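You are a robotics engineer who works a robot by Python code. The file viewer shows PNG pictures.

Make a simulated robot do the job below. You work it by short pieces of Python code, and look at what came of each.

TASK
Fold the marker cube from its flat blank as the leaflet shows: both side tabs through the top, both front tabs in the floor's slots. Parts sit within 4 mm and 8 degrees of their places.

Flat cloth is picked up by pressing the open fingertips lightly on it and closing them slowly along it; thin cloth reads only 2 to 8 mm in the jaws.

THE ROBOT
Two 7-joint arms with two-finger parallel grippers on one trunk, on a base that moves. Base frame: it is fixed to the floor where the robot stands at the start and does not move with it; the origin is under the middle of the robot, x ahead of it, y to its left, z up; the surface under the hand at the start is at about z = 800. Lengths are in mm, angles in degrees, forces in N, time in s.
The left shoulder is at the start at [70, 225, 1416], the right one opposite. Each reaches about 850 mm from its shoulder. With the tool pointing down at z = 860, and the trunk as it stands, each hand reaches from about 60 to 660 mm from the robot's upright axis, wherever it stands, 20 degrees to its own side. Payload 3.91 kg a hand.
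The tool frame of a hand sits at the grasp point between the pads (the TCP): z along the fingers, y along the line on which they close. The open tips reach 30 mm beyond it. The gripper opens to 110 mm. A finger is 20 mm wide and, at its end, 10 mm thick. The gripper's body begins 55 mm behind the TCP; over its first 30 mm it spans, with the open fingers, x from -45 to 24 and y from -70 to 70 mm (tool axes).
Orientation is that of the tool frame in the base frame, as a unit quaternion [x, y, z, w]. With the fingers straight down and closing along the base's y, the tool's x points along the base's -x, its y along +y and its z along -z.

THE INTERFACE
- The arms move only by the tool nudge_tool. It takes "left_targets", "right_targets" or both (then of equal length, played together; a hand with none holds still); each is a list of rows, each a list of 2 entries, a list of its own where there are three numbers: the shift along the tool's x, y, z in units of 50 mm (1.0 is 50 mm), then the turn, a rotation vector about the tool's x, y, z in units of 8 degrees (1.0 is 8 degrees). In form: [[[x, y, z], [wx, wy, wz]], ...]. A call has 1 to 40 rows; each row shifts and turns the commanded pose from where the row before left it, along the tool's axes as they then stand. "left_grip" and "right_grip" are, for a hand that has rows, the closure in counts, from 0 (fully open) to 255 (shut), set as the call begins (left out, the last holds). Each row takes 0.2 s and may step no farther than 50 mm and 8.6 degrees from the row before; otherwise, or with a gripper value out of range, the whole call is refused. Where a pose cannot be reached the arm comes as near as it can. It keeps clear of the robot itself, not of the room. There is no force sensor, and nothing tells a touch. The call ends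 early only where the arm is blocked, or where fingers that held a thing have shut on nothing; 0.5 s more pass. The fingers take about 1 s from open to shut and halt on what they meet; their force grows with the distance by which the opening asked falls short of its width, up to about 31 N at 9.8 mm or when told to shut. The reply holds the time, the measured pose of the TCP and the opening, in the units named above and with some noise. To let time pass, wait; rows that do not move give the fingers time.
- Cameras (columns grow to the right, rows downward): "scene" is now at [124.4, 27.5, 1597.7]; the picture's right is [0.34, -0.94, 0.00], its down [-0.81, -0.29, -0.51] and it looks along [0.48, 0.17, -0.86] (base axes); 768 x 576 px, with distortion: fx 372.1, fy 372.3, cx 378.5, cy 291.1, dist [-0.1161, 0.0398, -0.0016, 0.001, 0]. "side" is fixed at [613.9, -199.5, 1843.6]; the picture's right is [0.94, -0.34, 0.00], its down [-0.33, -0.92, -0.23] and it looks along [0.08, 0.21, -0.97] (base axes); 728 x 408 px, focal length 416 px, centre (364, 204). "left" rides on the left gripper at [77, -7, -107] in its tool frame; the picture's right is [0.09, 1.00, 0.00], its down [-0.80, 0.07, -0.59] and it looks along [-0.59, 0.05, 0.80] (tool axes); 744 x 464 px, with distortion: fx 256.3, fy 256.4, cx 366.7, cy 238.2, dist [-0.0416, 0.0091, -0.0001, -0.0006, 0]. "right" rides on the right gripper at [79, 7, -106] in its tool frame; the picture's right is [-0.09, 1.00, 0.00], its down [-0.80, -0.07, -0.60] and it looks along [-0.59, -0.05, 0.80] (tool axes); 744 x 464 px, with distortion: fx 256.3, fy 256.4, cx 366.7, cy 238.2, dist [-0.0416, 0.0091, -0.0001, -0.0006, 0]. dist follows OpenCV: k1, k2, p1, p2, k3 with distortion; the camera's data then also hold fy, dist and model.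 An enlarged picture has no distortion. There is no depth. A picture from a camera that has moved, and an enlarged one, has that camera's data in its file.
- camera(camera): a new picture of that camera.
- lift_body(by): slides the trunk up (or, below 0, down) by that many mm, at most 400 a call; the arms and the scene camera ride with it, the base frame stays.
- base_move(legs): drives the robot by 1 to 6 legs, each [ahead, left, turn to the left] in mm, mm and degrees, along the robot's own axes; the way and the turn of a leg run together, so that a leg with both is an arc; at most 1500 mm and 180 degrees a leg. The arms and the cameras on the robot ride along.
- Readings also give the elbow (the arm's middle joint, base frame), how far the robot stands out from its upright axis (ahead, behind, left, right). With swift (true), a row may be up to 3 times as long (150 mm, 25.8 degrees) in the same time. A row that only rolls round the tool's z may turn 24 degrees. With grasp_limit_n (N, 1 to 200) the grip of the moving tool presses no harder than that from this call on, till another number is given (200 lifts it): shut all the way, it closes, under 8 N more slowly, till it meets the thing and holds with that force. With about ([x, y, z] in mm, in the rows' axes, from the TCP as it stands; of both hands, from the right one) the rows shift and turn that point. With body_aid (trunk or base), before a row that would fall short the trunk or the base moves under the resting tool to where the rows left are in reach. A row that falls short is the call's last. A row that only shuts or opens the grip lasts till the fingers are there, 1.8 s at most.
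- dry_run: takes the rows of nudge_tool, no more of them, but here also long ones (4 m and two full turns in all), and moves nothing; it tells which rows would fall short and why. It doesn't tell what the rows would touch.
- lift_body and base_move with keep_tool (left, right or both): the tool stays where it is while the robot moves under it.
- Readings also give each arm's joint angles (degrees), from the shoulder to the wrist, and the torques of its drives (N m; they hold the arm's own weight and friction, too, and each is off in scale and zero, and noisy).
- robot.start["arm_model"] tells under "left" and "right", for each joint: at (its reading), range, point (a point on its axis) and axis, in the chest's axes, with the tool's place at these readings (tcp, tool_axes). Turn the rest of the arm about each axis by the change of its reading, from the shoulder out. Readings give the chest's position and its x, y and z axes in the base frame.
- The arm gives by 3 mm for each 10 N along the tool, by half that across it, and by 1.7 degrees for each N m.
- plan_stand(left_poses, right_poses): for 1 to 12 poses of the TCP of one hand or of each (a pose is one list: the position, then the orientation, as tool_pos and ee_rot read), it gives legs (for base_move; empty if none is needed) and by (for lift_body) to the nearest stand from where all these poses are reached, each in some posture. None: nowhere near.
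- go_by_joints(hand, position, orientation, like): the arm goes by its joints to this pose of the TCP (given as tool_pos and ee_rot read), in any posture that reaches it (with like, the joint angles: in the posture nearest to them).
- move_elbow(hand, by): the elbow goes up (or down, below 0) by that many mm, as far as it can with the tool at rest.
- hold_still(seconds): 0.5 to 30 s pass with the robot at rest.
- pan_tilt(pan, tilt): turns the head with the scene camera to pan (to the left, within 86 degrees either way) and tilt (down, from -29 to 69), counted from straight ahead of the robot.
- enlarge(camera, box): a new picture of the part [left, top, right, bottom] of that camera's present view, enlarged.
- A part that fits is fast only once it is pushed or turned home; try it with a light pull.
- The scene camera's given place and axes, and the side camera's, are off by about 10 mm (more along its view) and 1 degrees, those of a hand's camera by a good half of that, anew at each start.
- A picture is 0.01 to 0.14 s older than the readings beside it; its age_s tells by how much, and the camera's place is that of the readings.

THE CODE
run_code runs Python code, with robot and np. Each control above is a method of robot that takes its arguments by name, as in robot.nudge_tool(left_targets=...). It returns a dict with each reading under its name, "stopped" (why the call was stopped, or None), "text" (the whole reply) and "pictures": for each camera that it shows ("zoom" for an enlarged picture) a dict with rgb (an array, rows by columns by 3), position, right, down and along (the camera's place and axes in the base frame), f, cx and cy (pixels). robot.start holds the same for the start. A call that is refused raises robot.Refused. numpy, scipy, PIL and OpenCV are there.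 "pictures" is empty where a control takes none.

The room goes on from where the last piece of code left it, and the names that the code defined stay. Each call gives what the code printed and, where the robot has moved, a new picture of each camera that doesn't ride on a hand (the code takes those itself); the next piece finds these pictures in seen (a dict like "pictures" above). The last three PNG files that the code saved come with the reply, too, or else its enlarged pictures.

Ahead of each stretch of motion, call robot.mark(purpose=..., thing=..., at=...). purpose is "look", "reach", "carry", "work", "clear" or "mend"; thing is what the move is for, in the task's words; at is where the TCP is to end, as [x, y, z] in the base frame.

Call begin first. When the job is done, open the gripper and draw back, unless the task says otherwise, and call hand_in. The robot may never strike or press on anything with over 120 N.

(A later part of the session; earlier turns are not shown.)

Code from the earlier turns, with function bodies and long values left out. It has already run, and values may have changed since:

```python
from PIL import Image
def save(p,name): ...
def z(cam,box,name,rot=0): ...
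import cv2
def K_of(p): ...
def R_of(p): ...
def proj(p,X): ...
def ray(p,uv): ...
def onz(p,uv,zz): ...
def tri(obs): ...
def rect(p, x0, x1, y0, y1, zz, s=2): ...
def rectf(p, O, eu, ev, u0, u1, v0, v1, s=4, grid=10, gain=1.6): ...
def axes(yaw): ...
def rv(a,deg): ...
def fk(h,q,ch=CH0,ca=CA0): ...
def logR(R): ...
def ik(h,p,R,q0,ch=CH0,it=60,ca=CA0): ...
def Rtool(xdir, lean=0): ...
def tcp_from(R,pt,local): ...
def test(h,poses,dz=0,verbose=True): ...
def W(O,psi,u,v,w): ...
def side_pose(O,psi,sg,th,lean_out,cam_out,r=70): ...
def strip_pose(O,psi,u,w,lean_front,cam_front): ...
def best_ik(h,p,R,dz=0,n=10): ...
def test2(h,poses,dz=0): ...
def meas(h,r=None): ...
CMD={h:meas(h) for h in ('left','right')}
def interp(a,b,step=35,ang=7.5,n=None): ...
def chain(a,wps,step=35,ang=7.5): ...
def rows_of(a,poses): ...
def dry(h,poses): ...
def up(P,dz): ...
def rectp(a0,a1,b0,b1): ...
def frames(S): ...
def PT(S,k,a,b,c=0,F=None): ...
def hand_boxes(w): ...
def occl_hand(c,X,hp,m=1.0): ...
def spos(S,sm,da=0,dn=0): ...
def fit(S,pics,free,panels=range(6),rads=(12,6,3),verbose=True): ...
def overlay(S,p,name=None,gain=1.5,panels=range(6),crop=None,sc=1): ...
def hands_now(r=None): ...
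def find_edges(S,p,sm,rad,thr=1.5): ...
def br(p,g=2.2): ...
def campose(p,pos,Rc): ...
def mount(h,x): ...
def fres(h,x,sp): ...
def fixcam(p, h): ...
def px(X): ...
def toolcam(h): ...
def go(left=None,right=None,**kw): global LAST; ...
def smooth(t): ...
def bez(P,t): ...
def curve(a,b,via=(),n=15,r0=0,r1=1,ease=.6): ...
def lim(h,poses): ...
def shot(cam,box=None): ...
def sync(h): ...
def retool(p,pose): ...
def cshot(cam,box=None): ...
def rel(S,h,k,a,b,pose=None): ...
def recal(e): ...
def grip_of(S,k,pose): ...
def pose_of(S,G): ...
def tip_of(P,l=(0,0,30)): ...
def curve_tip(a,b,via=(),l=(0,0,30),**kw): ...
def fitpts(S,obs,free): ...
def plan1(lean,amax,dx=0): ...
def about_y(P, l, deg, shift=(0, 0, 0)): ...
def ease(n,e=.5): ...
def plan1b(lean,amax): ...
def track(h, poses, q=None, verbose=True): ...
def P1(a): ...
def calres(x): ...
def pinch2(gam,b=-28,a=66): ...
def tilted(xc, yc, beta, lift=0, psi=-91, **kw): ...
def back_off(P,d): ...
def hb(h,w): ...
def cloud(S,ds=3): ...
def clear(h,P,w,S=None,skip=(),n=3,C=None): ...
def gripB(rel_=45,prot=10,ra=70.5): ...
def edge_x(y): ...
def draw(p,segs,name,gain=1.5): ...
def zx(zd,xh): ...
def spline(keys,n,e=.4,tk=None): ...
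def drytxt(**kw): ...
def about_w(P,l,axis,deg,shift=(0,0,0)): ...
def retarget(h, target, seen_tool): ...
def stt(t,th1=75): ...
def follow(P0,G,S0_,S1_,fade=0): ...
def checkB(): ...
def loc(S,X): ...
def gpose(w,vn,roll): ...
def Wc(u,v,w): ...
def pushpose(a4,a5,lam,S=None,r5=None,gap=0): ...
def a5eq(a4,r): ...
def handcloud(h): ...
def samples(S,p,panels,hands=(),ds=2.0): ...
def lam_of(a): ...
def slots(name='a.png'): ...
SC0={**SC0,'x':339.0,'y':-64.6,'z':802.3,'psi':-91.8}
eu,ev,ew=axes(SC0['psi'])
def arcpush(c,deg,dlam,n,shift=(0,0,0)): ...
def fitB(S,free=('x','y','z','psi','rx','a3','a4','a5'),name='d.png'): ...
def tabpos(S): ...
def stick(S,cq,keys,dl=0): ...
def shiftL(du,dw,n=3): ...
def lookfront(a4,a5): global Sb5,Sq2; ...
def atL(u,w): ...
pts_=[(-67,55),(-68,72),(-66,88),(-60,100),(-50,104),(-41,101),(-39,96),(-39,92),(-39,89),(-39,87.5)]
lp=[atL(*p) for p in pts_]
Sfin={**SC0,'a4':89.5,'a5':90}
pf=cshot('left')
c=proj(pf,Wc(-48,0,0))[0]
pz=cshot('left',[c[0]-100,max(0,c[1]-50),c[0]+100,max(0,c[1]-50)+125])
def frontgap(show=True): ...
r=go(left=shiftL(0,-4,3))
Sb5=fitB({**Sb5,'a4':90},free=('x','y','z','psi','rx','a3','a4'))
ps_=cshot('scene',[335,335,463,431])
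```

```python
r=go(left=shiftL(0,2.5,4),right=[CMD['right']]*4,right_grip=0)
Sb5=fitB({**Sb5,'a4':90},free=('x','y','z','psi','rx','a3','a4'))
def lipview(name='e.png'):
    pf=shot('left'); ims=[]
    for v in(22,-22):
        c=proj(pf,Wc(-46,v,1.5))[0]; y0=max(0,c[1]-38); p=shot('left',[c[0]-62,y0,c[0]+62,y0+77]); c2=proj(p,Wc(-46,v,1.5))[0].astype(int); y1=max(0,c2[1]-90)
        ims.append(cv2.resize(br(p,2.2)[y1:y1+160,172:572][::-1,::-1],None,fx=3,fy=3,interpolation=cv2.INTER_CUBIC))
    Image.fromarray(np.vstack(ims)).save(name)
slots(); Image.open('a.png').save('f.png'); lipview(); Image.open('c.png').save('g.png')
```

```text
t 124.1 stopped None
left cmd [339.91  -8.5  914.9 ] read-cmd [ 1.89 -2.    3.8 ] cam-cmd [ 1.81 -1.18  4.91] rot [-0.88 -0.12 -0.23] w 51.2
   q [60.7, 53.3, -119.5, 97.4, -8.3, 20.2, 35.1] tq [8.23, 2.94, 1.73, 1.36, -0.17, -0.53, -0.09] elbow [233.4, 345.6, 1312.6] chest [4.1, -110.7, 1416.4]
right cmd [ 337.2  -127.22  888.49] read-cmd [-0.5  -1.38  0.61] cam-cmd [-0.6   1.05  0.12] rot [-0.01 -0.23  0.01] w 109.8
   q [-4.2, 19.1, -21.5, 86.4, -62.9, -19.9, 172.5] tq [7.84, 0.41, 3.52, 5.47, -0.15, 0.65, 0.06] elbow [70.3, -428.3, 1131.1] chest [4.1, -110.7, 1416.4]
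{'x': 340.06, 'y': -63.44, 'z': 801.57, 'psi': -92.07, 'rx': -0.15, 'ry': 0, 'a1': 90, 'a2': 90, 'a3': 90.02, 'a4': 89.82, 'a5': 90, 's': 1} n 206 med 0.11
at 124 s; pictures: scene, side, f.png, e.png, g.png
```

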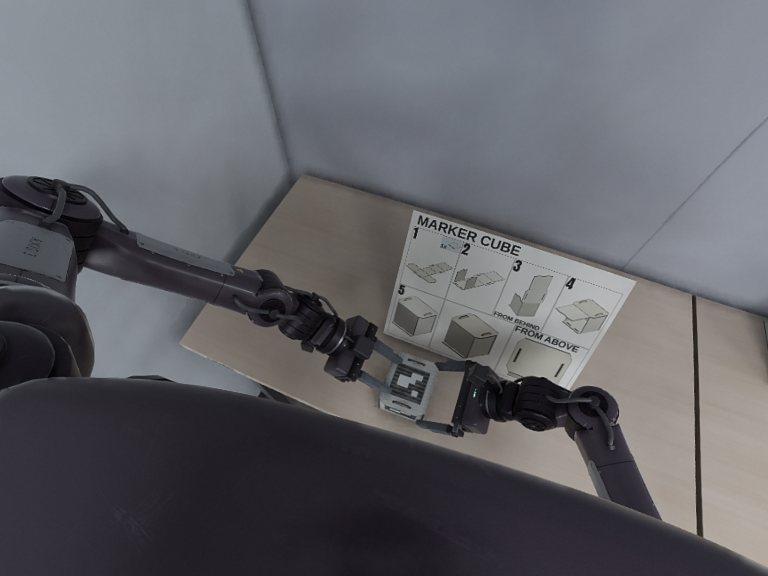

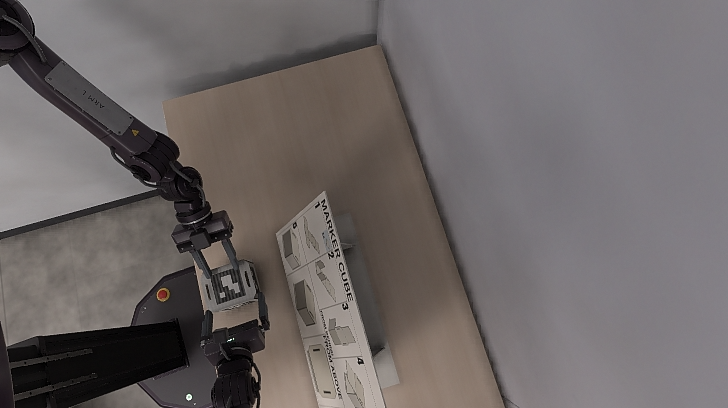

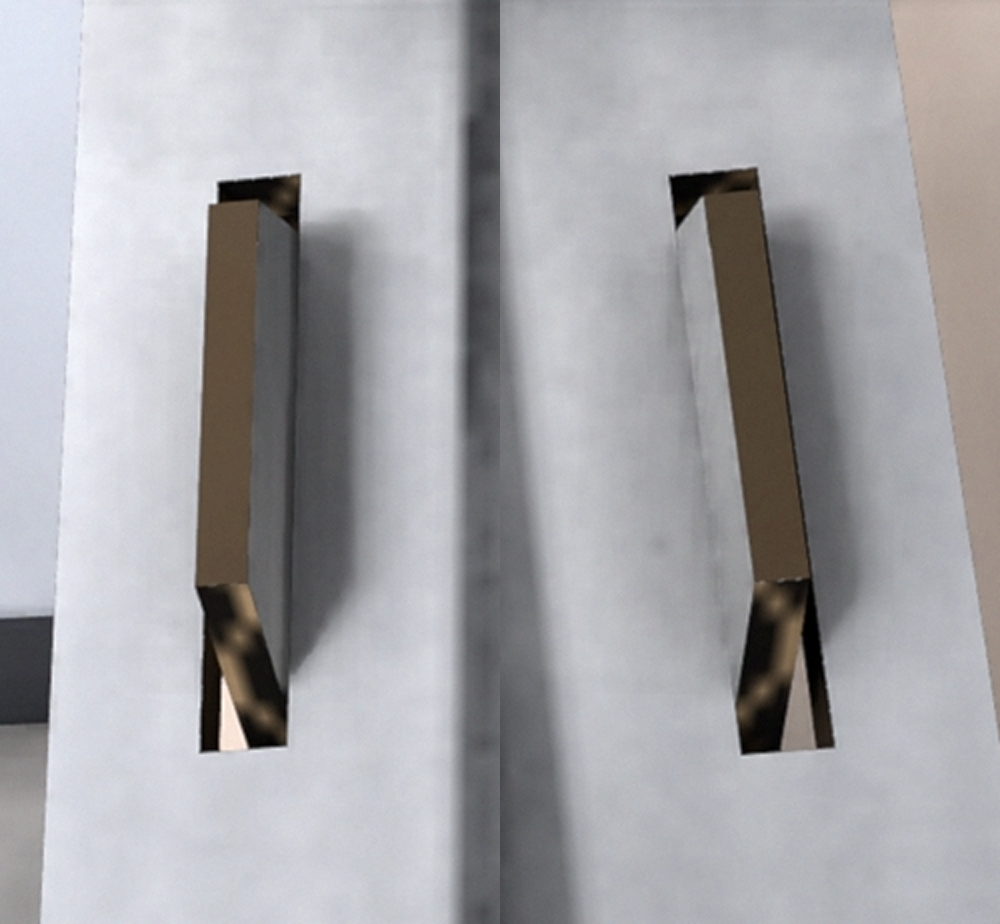

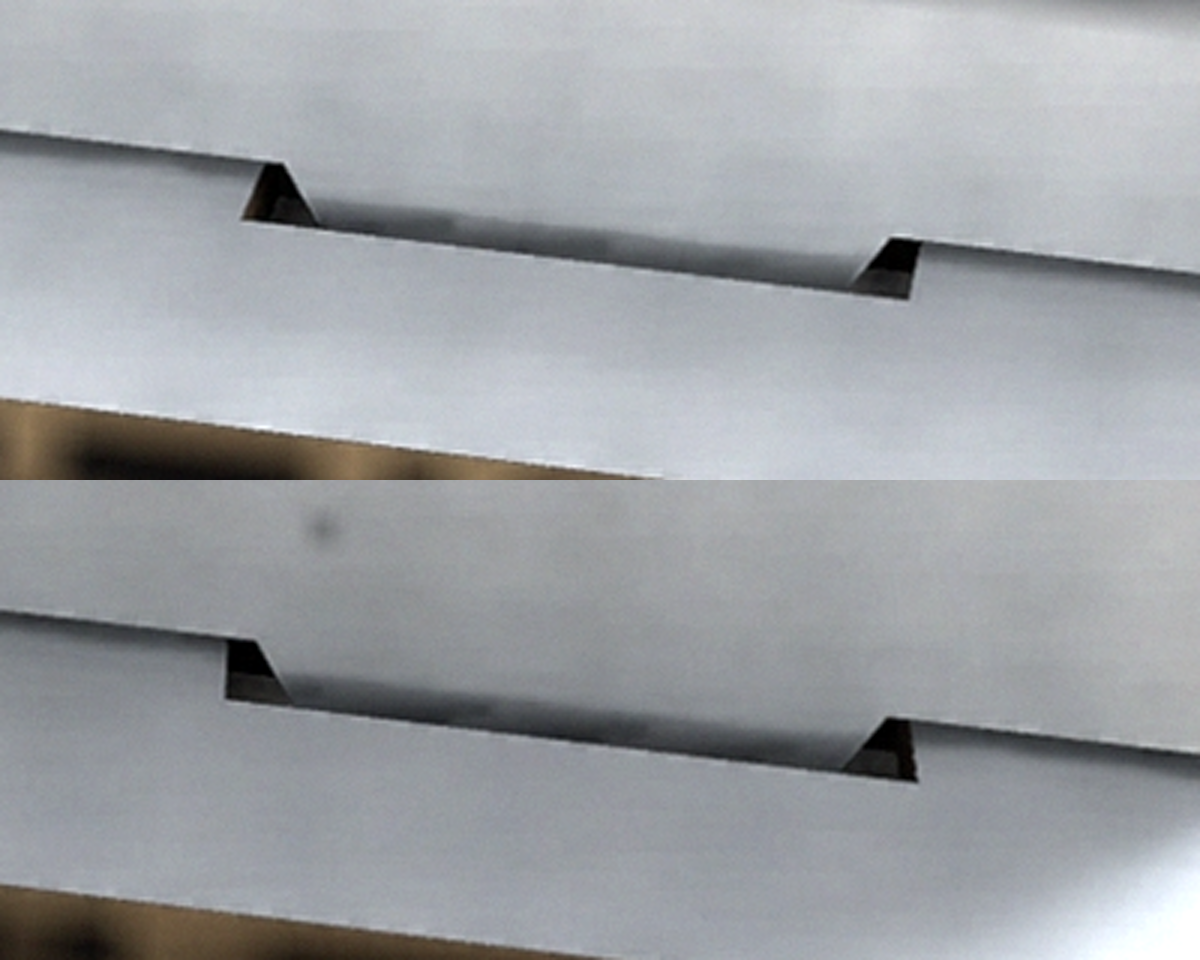

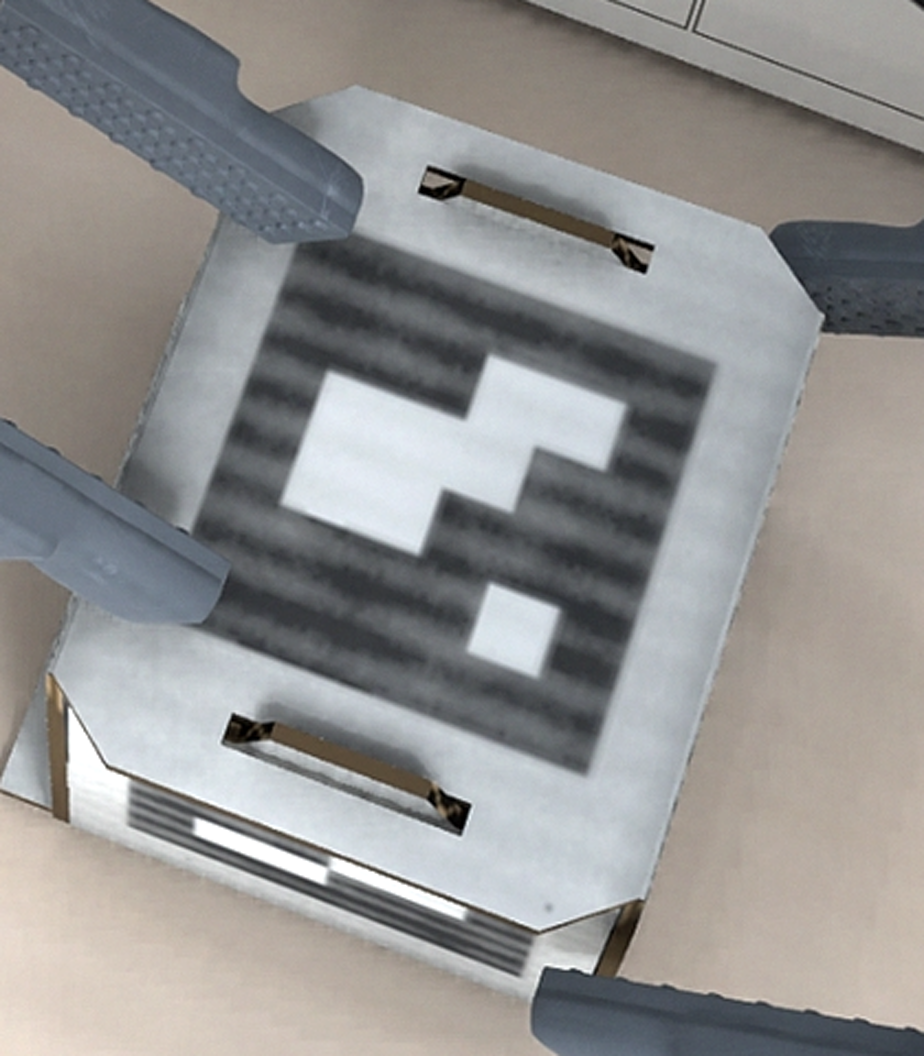

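```python
SF={**SC0,'a4':90,'a5':90}
PL=CMD['left']; PR=CMD['right']
EL=(PL[0]+np.array([0,65,70.]),PL[1]); ER=(PR[0]+80*eu+np.array([0,0,40.]),PR[1])
Lp=curve(PL,EL,via=[PL[0]+[0,0,30.]],n=10)
Rp=curve(PR,ER,via=[PR[0]+40*eu+[0,0,5.]],n=10)
print(drytxt(left=Lp,right=Rp))
C=cloud(SF)
print('start',clear('left',PL,51,C=C),clear('right',PR,110,C=C))
for a,b in zip(Lp,Rp):
    print(np.round(a[0],1),clear('left',a,51,C=C,n=1),clear('left',a,110,C=C,n=1),'|',np.round(b[0],1),clear('right',b,110,C=C,n=2))
```

```text
every row is in reach
start [(-0.6, 'tip+1', 'p4'), (-0.5, 'tip-1', 'p4'), (-0.4, 'tip+1', 'p5')] [(8.0, 'tip+1', 'p4'), (8.1, 'tip-1', 'p4'), (8.4, 'tip-1', 'p2')]
[339.9  -8.3 918.3] [(1.9, 'tip+1', 'p4')] [(1.3, 'tip+1', 'p4')] | [ 337.1 -131.8  889.2] [(8.4, 'tip-1', 'p2'), (8.4, 'tip-1', 'p3')]
[339.9  -7.2 923.6] [(5.4, 'tip+1', 'p4')] [(4.5, 'tip+1', 'p4')] | [ 336.8 -138.6  890.5] [(8.4, 'tip-1', 'p3'), (8.6, 'tip+1', 'p3')]
[339.9  -4.5 930.5] [(10.2, 'tip+1', 'p4')] [(11.2, 'tip+1', 'p4')] | [ 336.6 -147.2  892.9] [(10.8, 'tip+1', 'p3'), (11.1, 'tip-1', 'p3')]
[339.9   0.5 938.6] [(18.3, 'tip+1', 'p4')] [(19.7, 'tip+1', 'p4')] | [ 336.3 -156.9  896.3] [(18.5, 'tip+1', 'p3'), (18.9, 'tip-1', 'p3')]
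[339.9   7.7 947.4] [(28.9, 'tip+1', 'p4')] [(29.7, 'tip+1', 'p4')] | [ 335.9 -167.2  901. ] [(28.0, 'tip+1', 'p3'), (28.4, 'tip-1', 'p3')]
[339.9  17.2 956.6] [(41.2, 'tip+1', 'p4')] [(41.7, 'tip+1', 'p4')] | [ 335.6 -177.5  906.6] [(38.0, 'tip+1', 'p3'), (38.4, 'tip-1', 'p3')]
[339.9  28.1 965.6] [(54.5, 'tip+1', 'p4')] [(54.9, 'tip+1', 'p4')] | [ 335.3 -187.2  912.9] [(48.2, 'tip+1', 'p3'), (48.7, 'tip-1', 'p3')]
[339.9  39.3 973.7] [(67.7, 'tip+1', 'p4')] [(68.0, 'tip+1', 'p4')] | [ 335.  -195.8  919.1] [(57.8, 'tip+1', 'p3'), (58.3, 'tip-1', 'p3')]
[339.9  49.3 980.4] [(79.3, 'tip+1', 'p4')] [(79.5, 'tip+1', 'p4')] | [ 334.8 -202.6  924.6] [(65.9, 'tip+1', 'p3'), (66.3, 'tip-1', 'p3')]
[339.9  56.5 984.9] [(87.4, 'tip+1', 'p4')] [(87.6, 'tip+1', 'p4')] | [ 334.7 -207.2  928.5] [(71.4, 'tip+1', 'p3'), (71.8, 'tip-1', 'p3')]
at 124 s; pictures: scene, side
```

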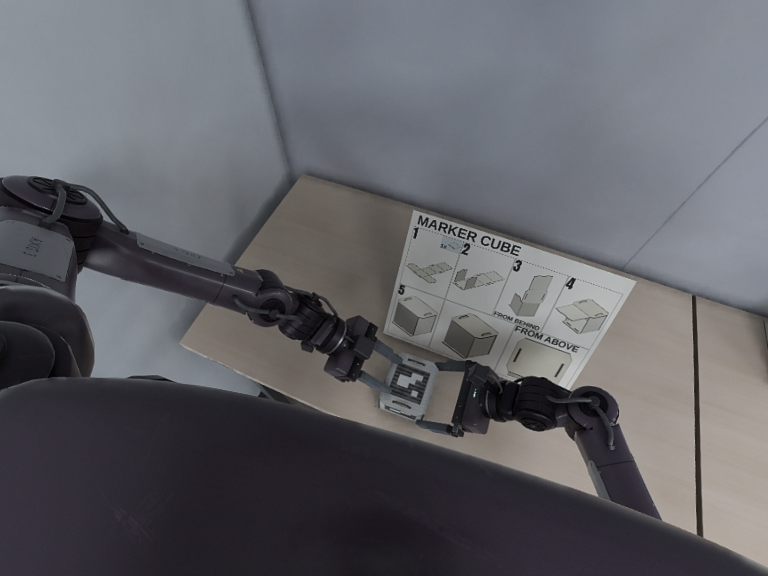

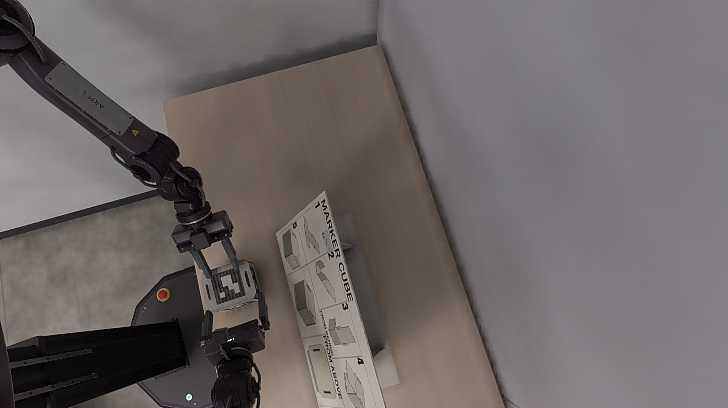

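```python
robot.mark(purpose='clear',thing='marker cube',at=[float(x) for x in PL[0]+[0,1,12]])
r=go(left=shiftL(-1,12,4))
lipview('e.png'); slots()
```

```text
t 125.4 stopped None
left cmd [339.94  -7.5  926.9 ] read-cmd [ 1.26 -1.    1.5 ] cam-cmd [ 2.1  -0.62  2.01] rot [-0.32  0.01 -0.08] w 51.2
   q [63.3, 54.2, -121.3, 99.5, -8.4, 19.3, 36.0] tq [10.29, 1.49, 4.39, 3.24, 0.83, 0.51, -0.02] elbow [235.2, 345.7, 1320.8] chest [4.8, -110.5, 1416.4]
at 125 s; pictures: scene, side, a.png, b.png, c.png
```

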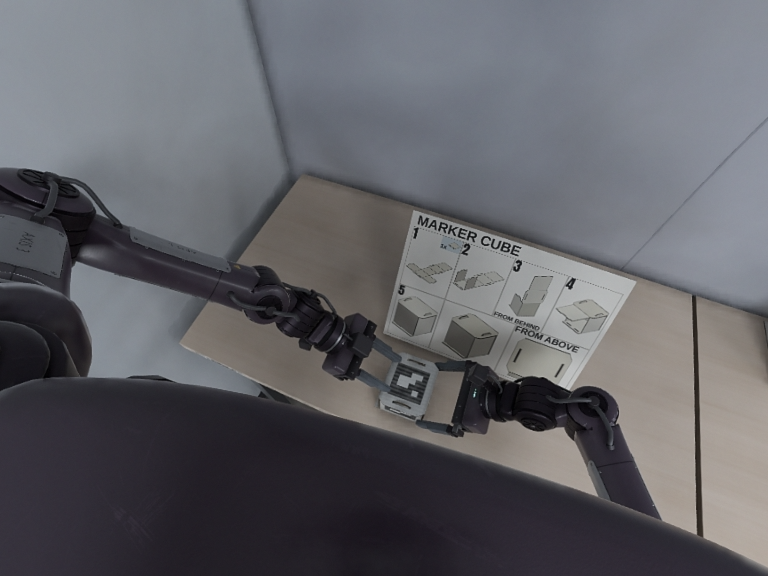

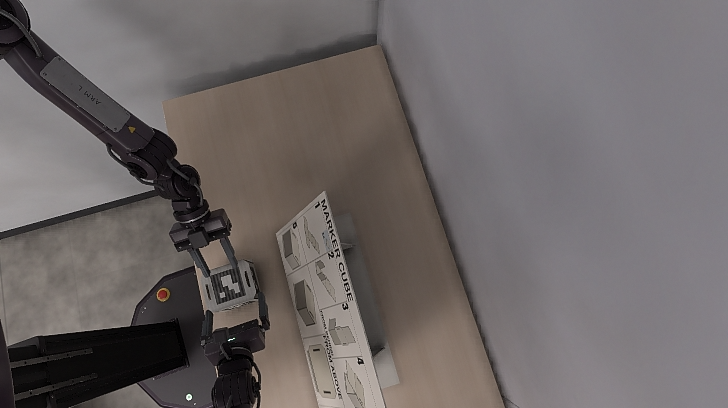

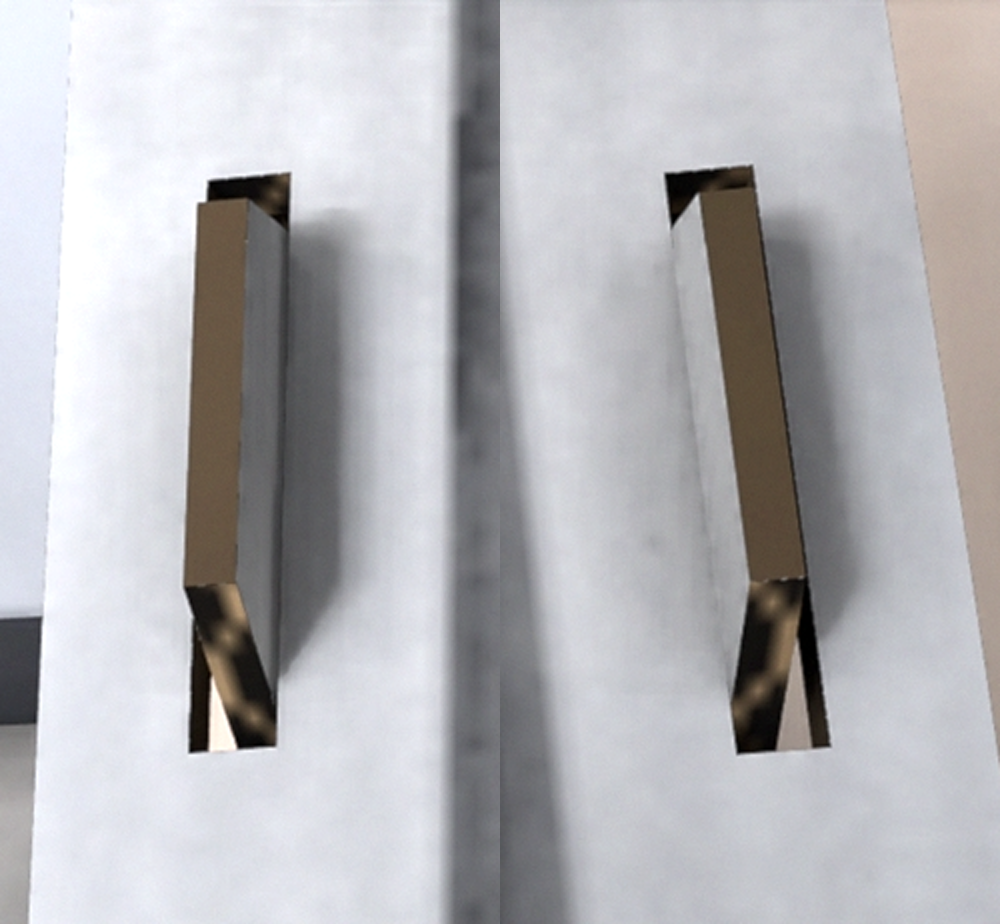

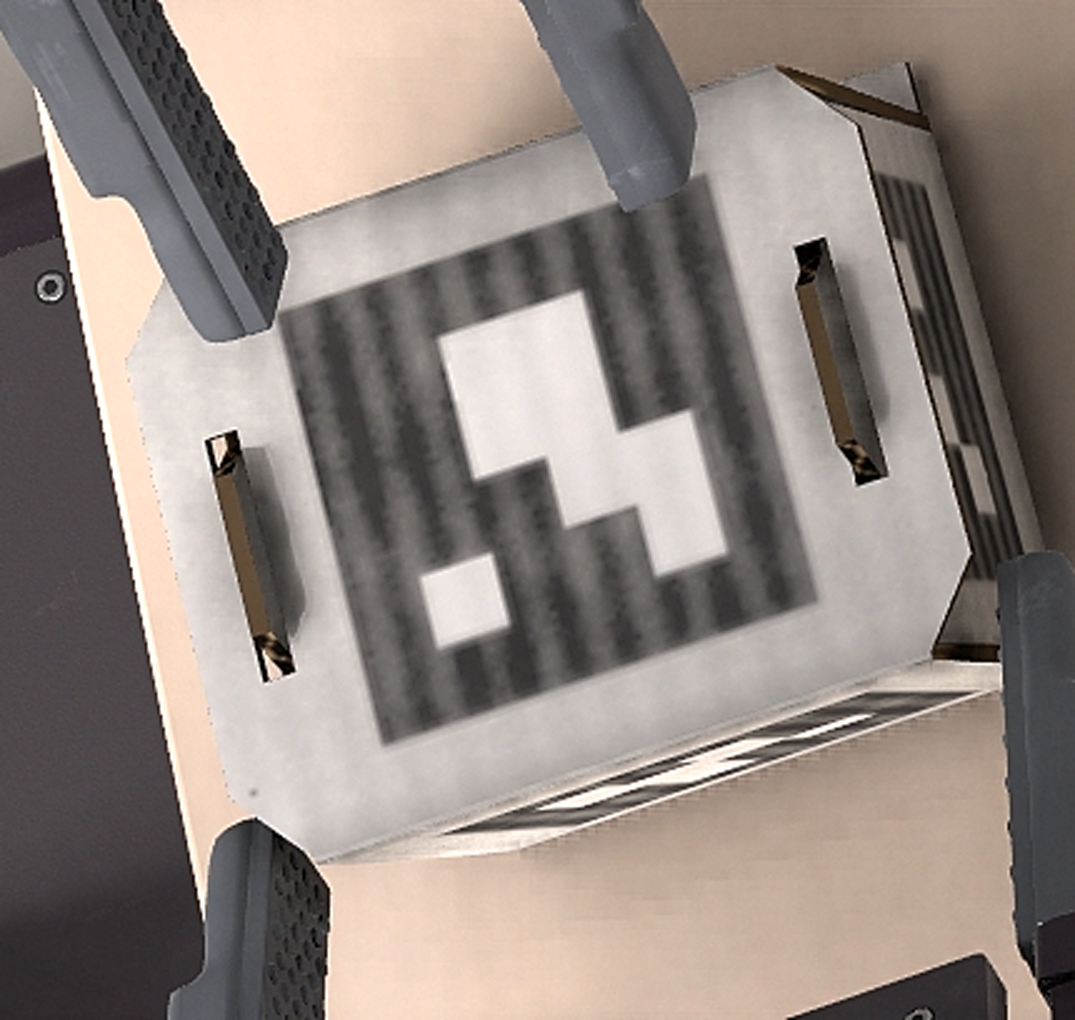

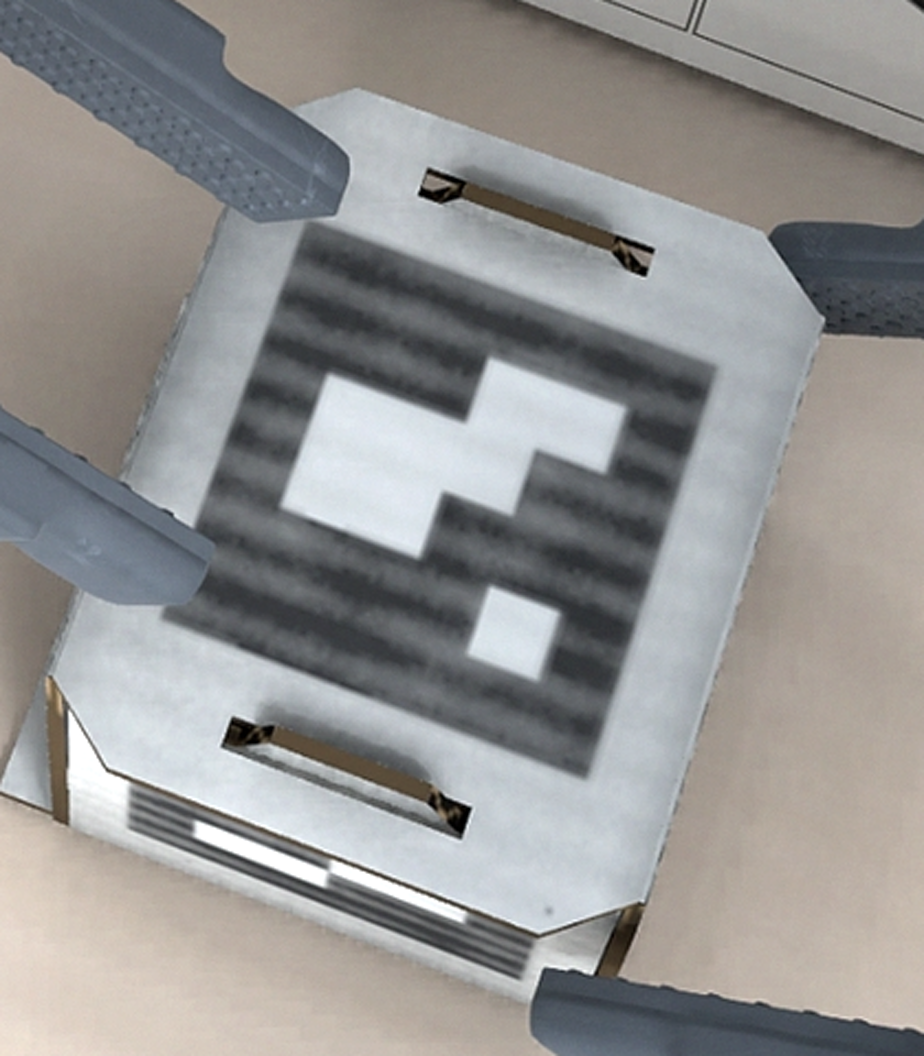

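```python
print(Sb5)
lipview('e.png')
save(shot('left'),'f.png')
```

```text
{'x': 340.06408677602155, 'y': -63.44125371330327, 'z': 801.5688032083814, 'psi': -92.07111801749772, 'rx': -0.1475893120864288, 'ry': 0, 'a1': 90, 'a2': 90, 'a3': 90.01857480353911, 'a4': 89.82416345793997, 'a5': 90, 's': 1}
at 125 s; pictures: e.png, f.png
```

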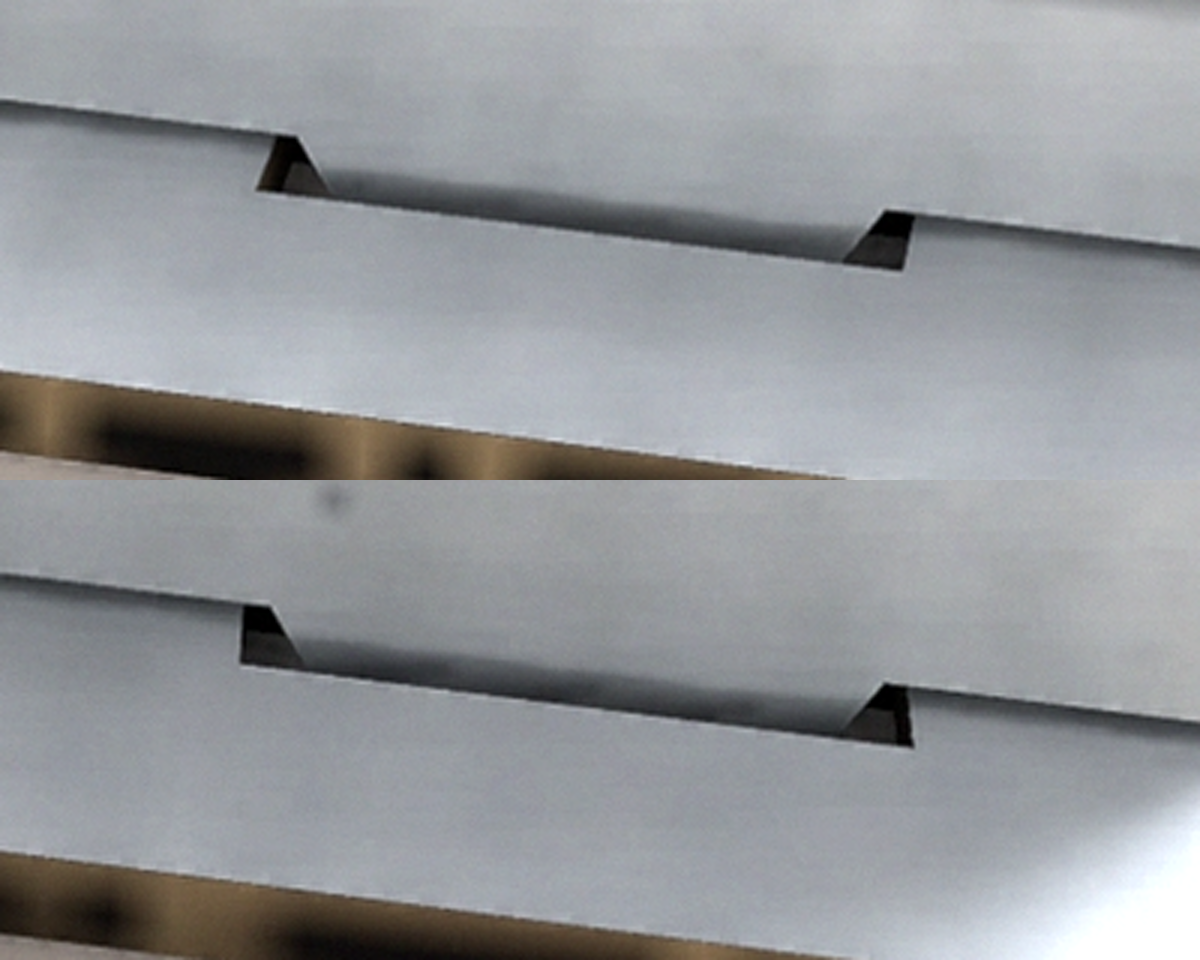

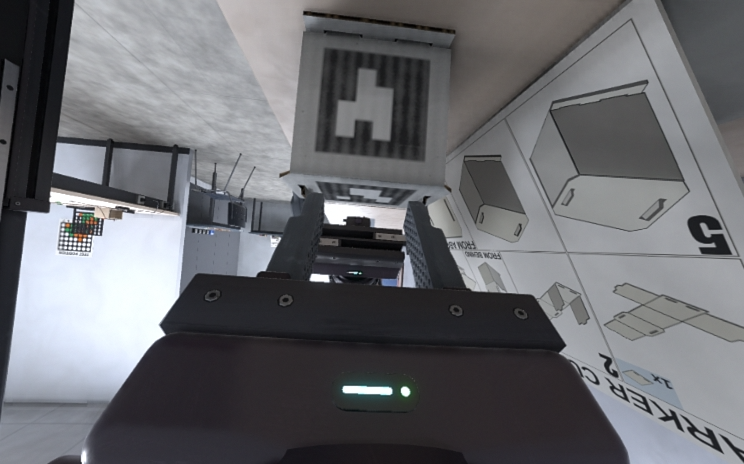

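```python
Sb6=fitB(Sb5,free=('x','y','z','psi','rx','a3','a4')); print({k:round(v,2) for k,v in Sb6.items()})
PL=CMD['left']; PR=CMD['right']
EL=(PL[0]+np.array([0,75,65.]),PL[1]); ER=(PR[0]+95*eu+np.array([0,0,50.]),PR[1])
Lp=curve(PL,EL,via=[PL[0]+[0,10,25.]],n=8)
Rp=curve(PR,ER,via=[PR[0]+45*eu+[0,0,5.]],n=8)
t=drytxt(left=Lp,right=Rp); print(t)
mn=min(min(clear('left',a,110,C=C,n=1)[0][0],clear('right',b,110,C=C,n=1)[0][0]) for a,b in zip(Lp,Rp)); print(mn)
if 'every row' in t and mn>4 and abs(Sb6['a4']-90)<2 and abs(Sb6['a3']-90)<2:
    robot.mark(purpose='clear',thing='marker cube',at=[float(x) for x in EL[0]])
    r=go(left=Lp,right=Rp,left_grip=0)
```

```text
{'x': 339.63, 'y': -63.8, 'z': 802.11, 'psi': -92.06, 'rx': -0.18, 'ry': 0, 'a1': 90, 'a2': 90, 'a3': 90.07, 'a4': 89.87, 'a5': 90, 's': 1} n 207 med 0.11
{'x': 339.63, 'y': -63.8, 'z': 802.11, 'psi': -92.06, 'rx': -0.18, 'ry': 0, 'a1': 90, 'a2': 90, 'a3': 90.07, 'a4': 89.87, 'a5': 90, 's': 1}
right hand would fall short: row 8 (row 8: joint 5, 7 at its end (1 is at the shoulder); short by 12.0 mm and 0.0 degrees; another posture of the arm reaches the last pose; with body_aid the robot looks for a place from which the rows are in reach)
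8.4
at 125 s; pictures: scene, side, d.png
```

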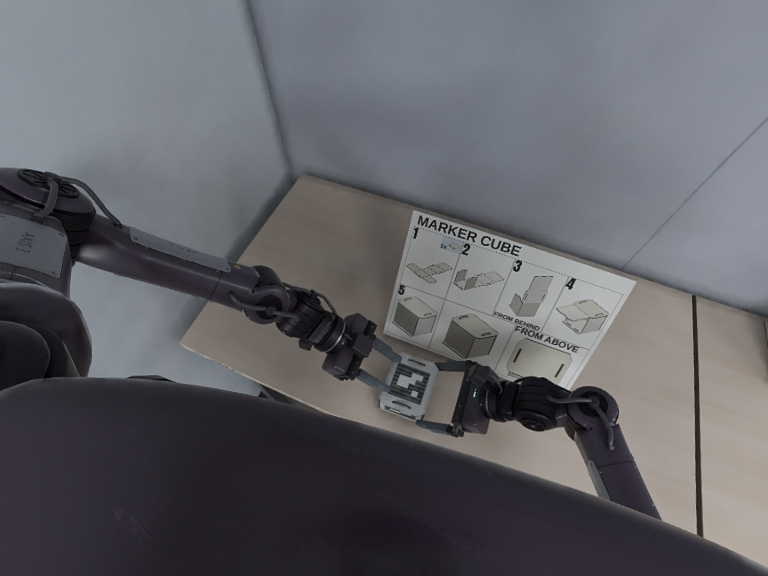

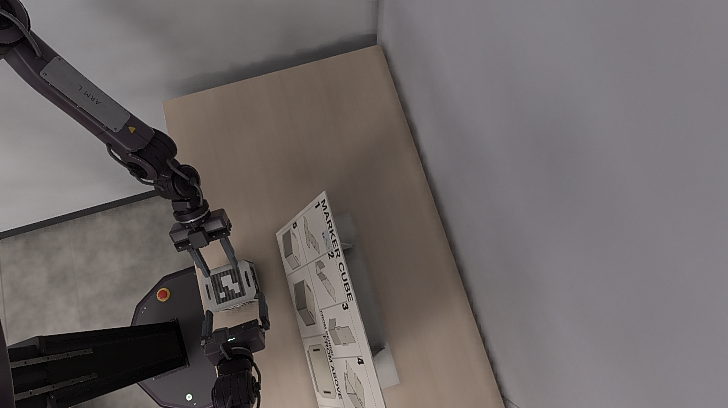

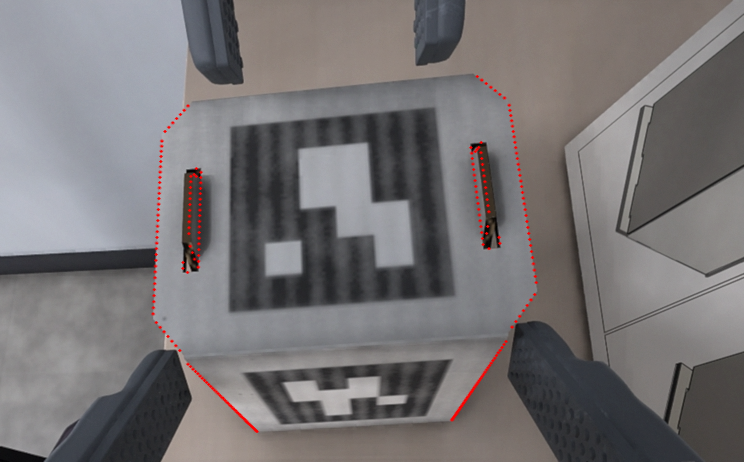

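```python
ER=(PR[0]+72*eu+np.array([0,0,35.]),PR[1])
Rp=curve(PR,ER,via=[PR[0]+40*eu+[0,0,4.]],n=8)
t=drytxt(left=Lp,right=Rp); print(t)
mn=min(min(clear('left',a,110,C=C,n=1)[0][0],clear('right',b,110,C=C,n=1)[0][0]) for a,b in zip(Lp,Rp)); print(mn, clear('right',ER,110,C=C), clear('left',EL,110,C=C))
if 'every row' in t and mn>4:
    robot.mark(purpose='clear',thing='marker cube',at=[float(x) for x in EL[0]])
    r=go(left=Lp,right=Rp,left_grip=0)
    lipview('e.png')
    p=cshot('side',[170,255,291,323]); Image.fromarray(cv2.resize(br(p,1.7)[:,130:560],None,fx=2.5,fy=2.5,interpolation=cv2.INTER_CUBIC)).save('b.png')
    p=cshot('scene',[345,335,473,431]); Image.fromarray(cv2.resize(br(p,1.9)[60:540,180:600],None,fx=2.2,fy=2.2,interpolation=cv2.INTER_CUBIC)).save('c.png')
```

```text
every row is in reach
8.4 [(62.3, 'tip+1', 'p3'), (62.7, 'tip-1', 'p3'), (63.3, 'tip+1', 'p4')] [(100.2, 'tip+1', 'p4'), (100.2, 'tip+1', 'p5'), (100.7, 'tip-1', 'p4')]
t 127.4 stopped None
left cmd [339.94  67.5  991.9 ] read-cmd [ 0.16 -1.1   2.6 ] cam-cmd [ 0.61 -0.21  2.13] rot [-0.29  0.09  0.01] w 110.3
   q [74.6, 71.0, -122.9, 108.3, -19.6, 26.8, 31.6] tq [9.44, 1.45, 4.94, 2.96, 0.68, 0.69, -0.04] elbow [177.3, 391.2, 1373.2] chest [2.9, -110.9, 1415.6]
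right cmd [ 334.94 -199.19  923.49] read-cmd [-0.04  0.39 -1.49] cam-cmd [-0.03  2.26 -1.03] rot [-0.12 -0.16  0.08] w 109.8
   q [-9.4, 16.2, -1.6, 92.0, -81.2, -24.2, 172.4] tq [7.19, 2.09, 3.88, 5.28, -0.14, 0.61, 0.08] elbow [44.6, -422.5, 1127.8] chest [2.9, -110.9, 1415.6]
at 127 s; pictures: scene, side, e.png, b.png, c.png
```

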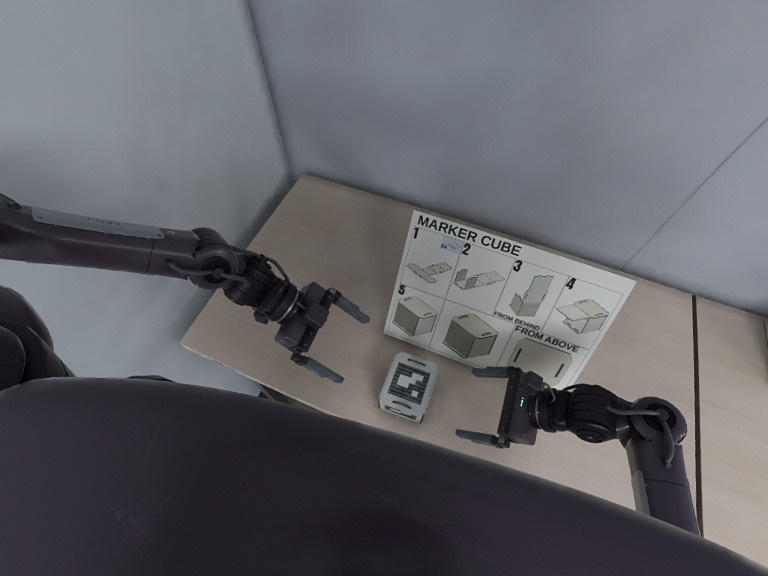

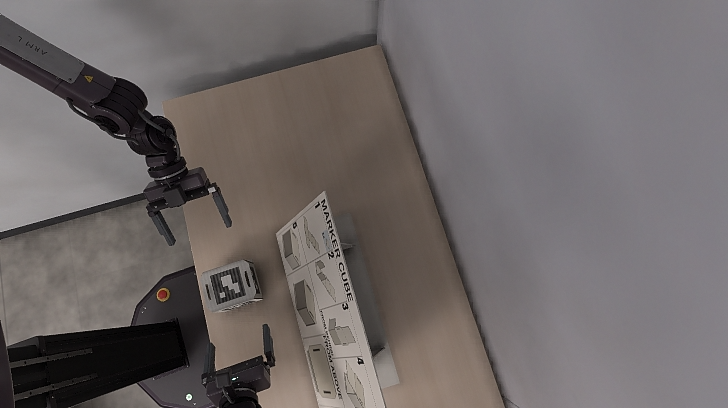

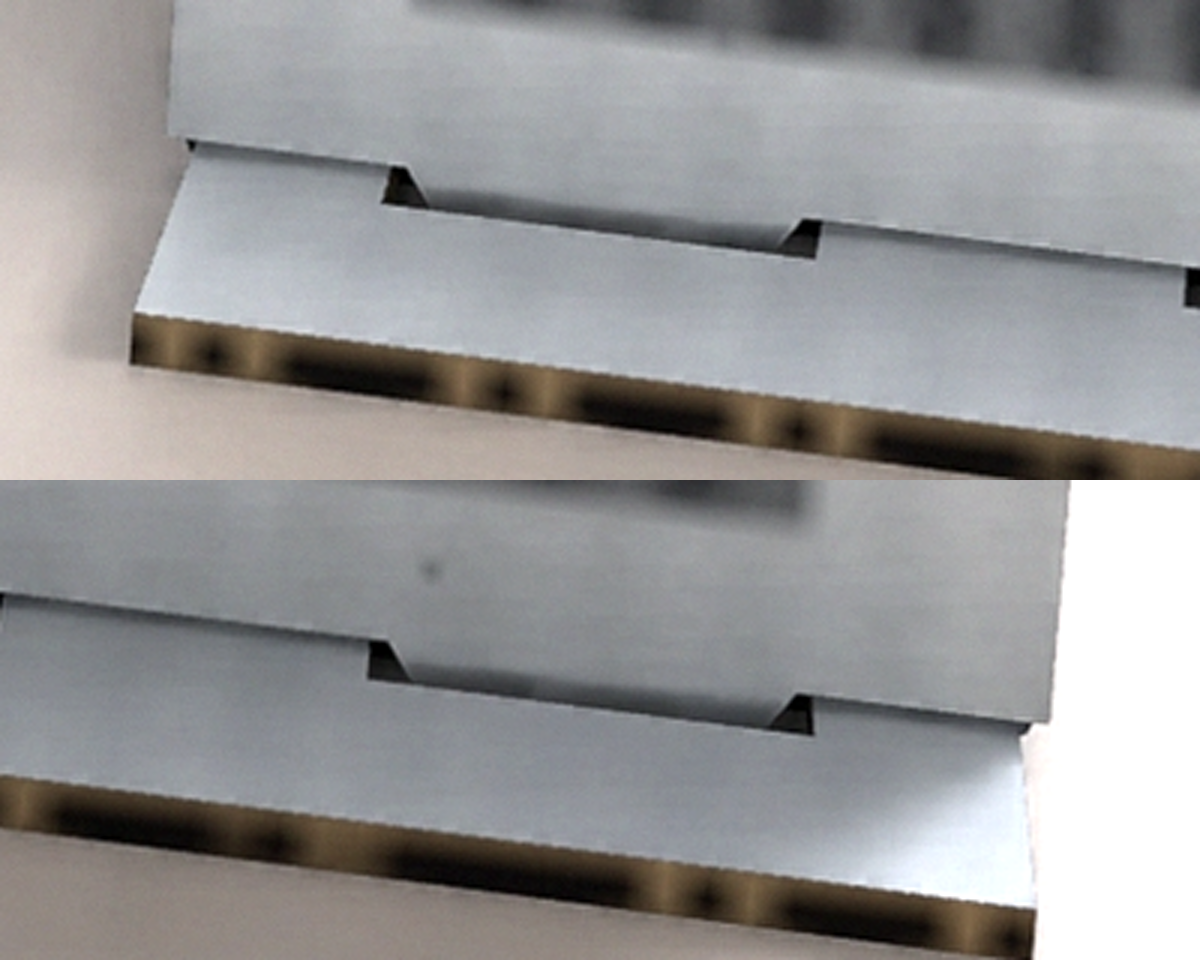

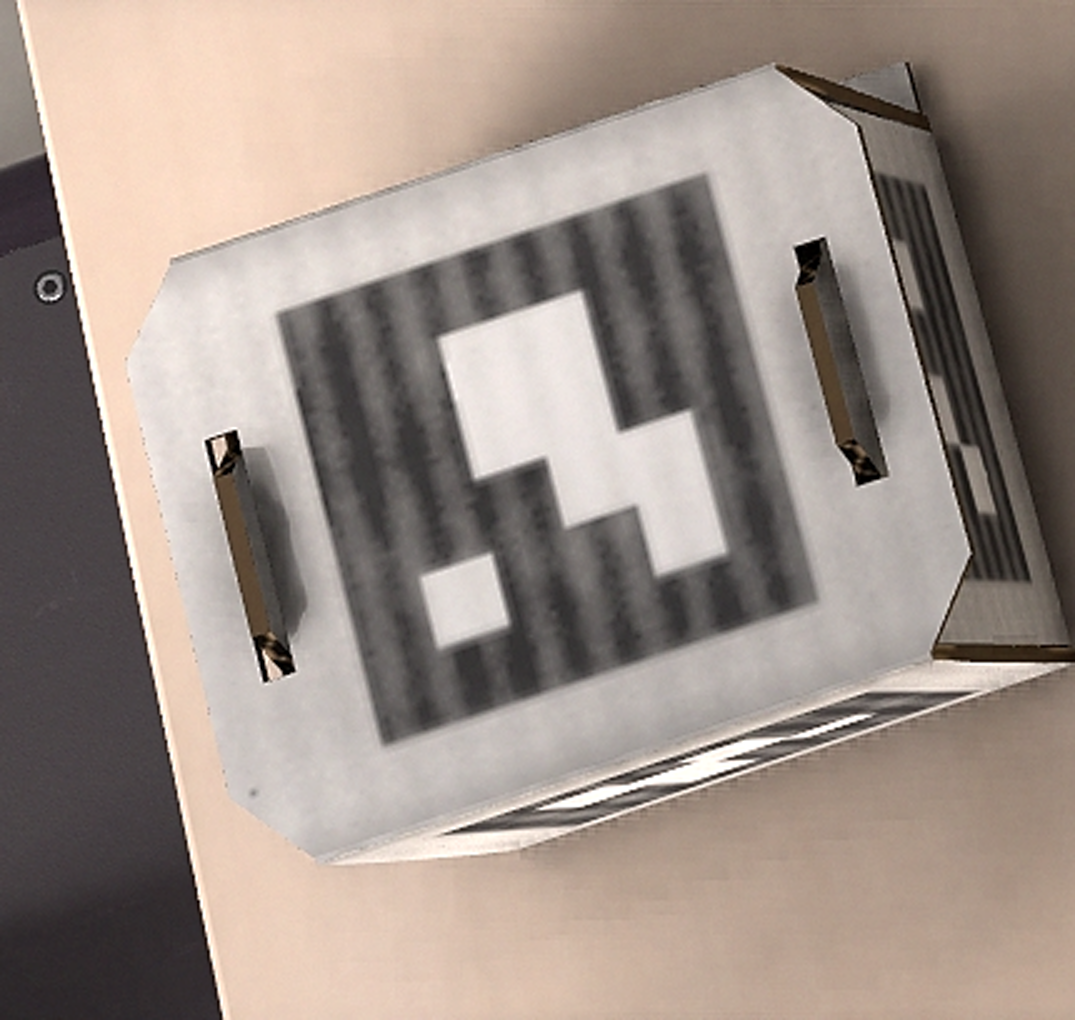

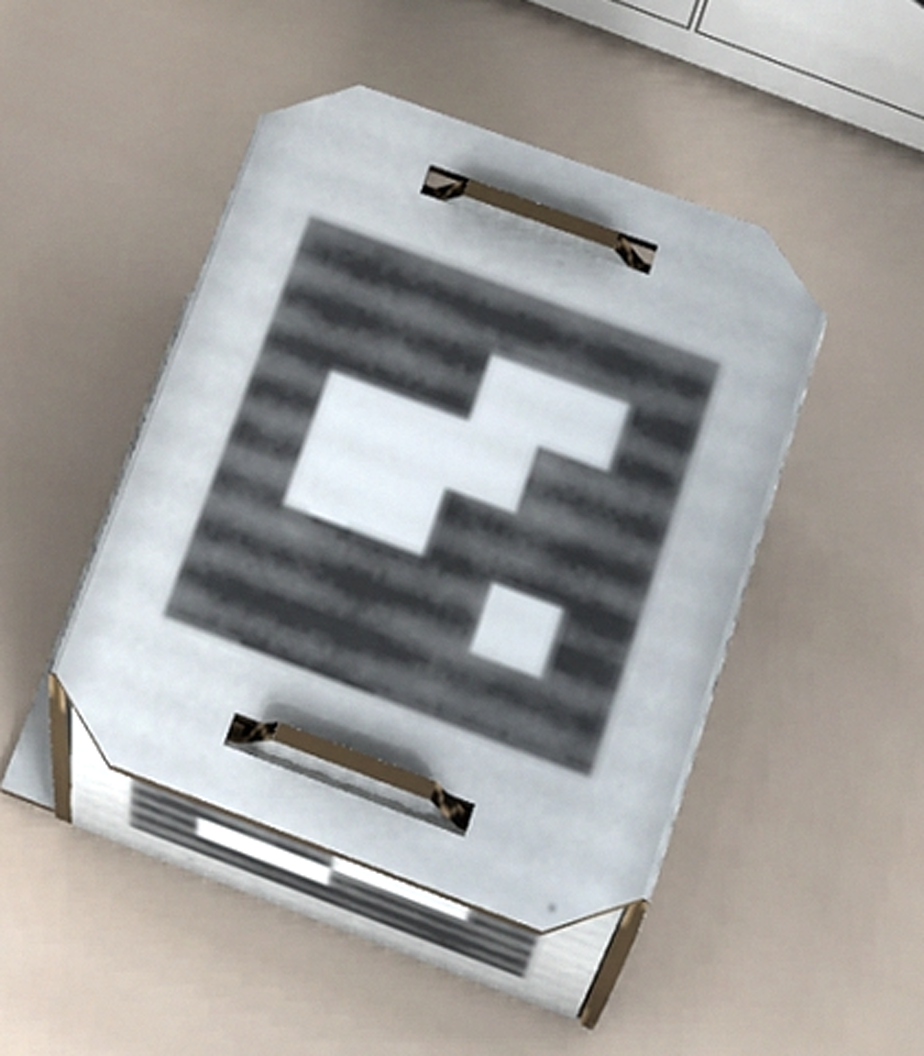

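```python
r=robot.hold_still(seconds=3)
c=proj(cshot('right'),Wc(0,0,50))[0]; y0=max(0,c[1]-75); pr=cshot('right',[c[0]-120,y0,c[0]+120,y0+150])
S7,_=fit(Sb6,[pr],['x','y','z','psi','rx','a3','a4'],panels=[3,4],rads=(15,8,4,2))
c=proj(cshot('left'),Wc(0,0,45))[0]; y0=max(0,c[1]-70); pl=cshot('left',[c[0]-112,y0,c[0]+112,y0+140])
Image.fromarray(np.vstack([br(pr,1.5),br(pl,1.7)[::-1,::-1]])).save('g.png')
lipview('e.png')
```

```text
{'x': 339.79, 'y': -64.39, 'z': 801.83, 'psi': -91.97, 'rx': -0.2, 'ry': 0, 'a1': 90, 'a2': 90, 'a3': 90.1, 'a4': 89.71, 'a5': 90, 's': 1} n 190 med 0.12
at 130 s; pictures: scene, side, g.png, e.png
```

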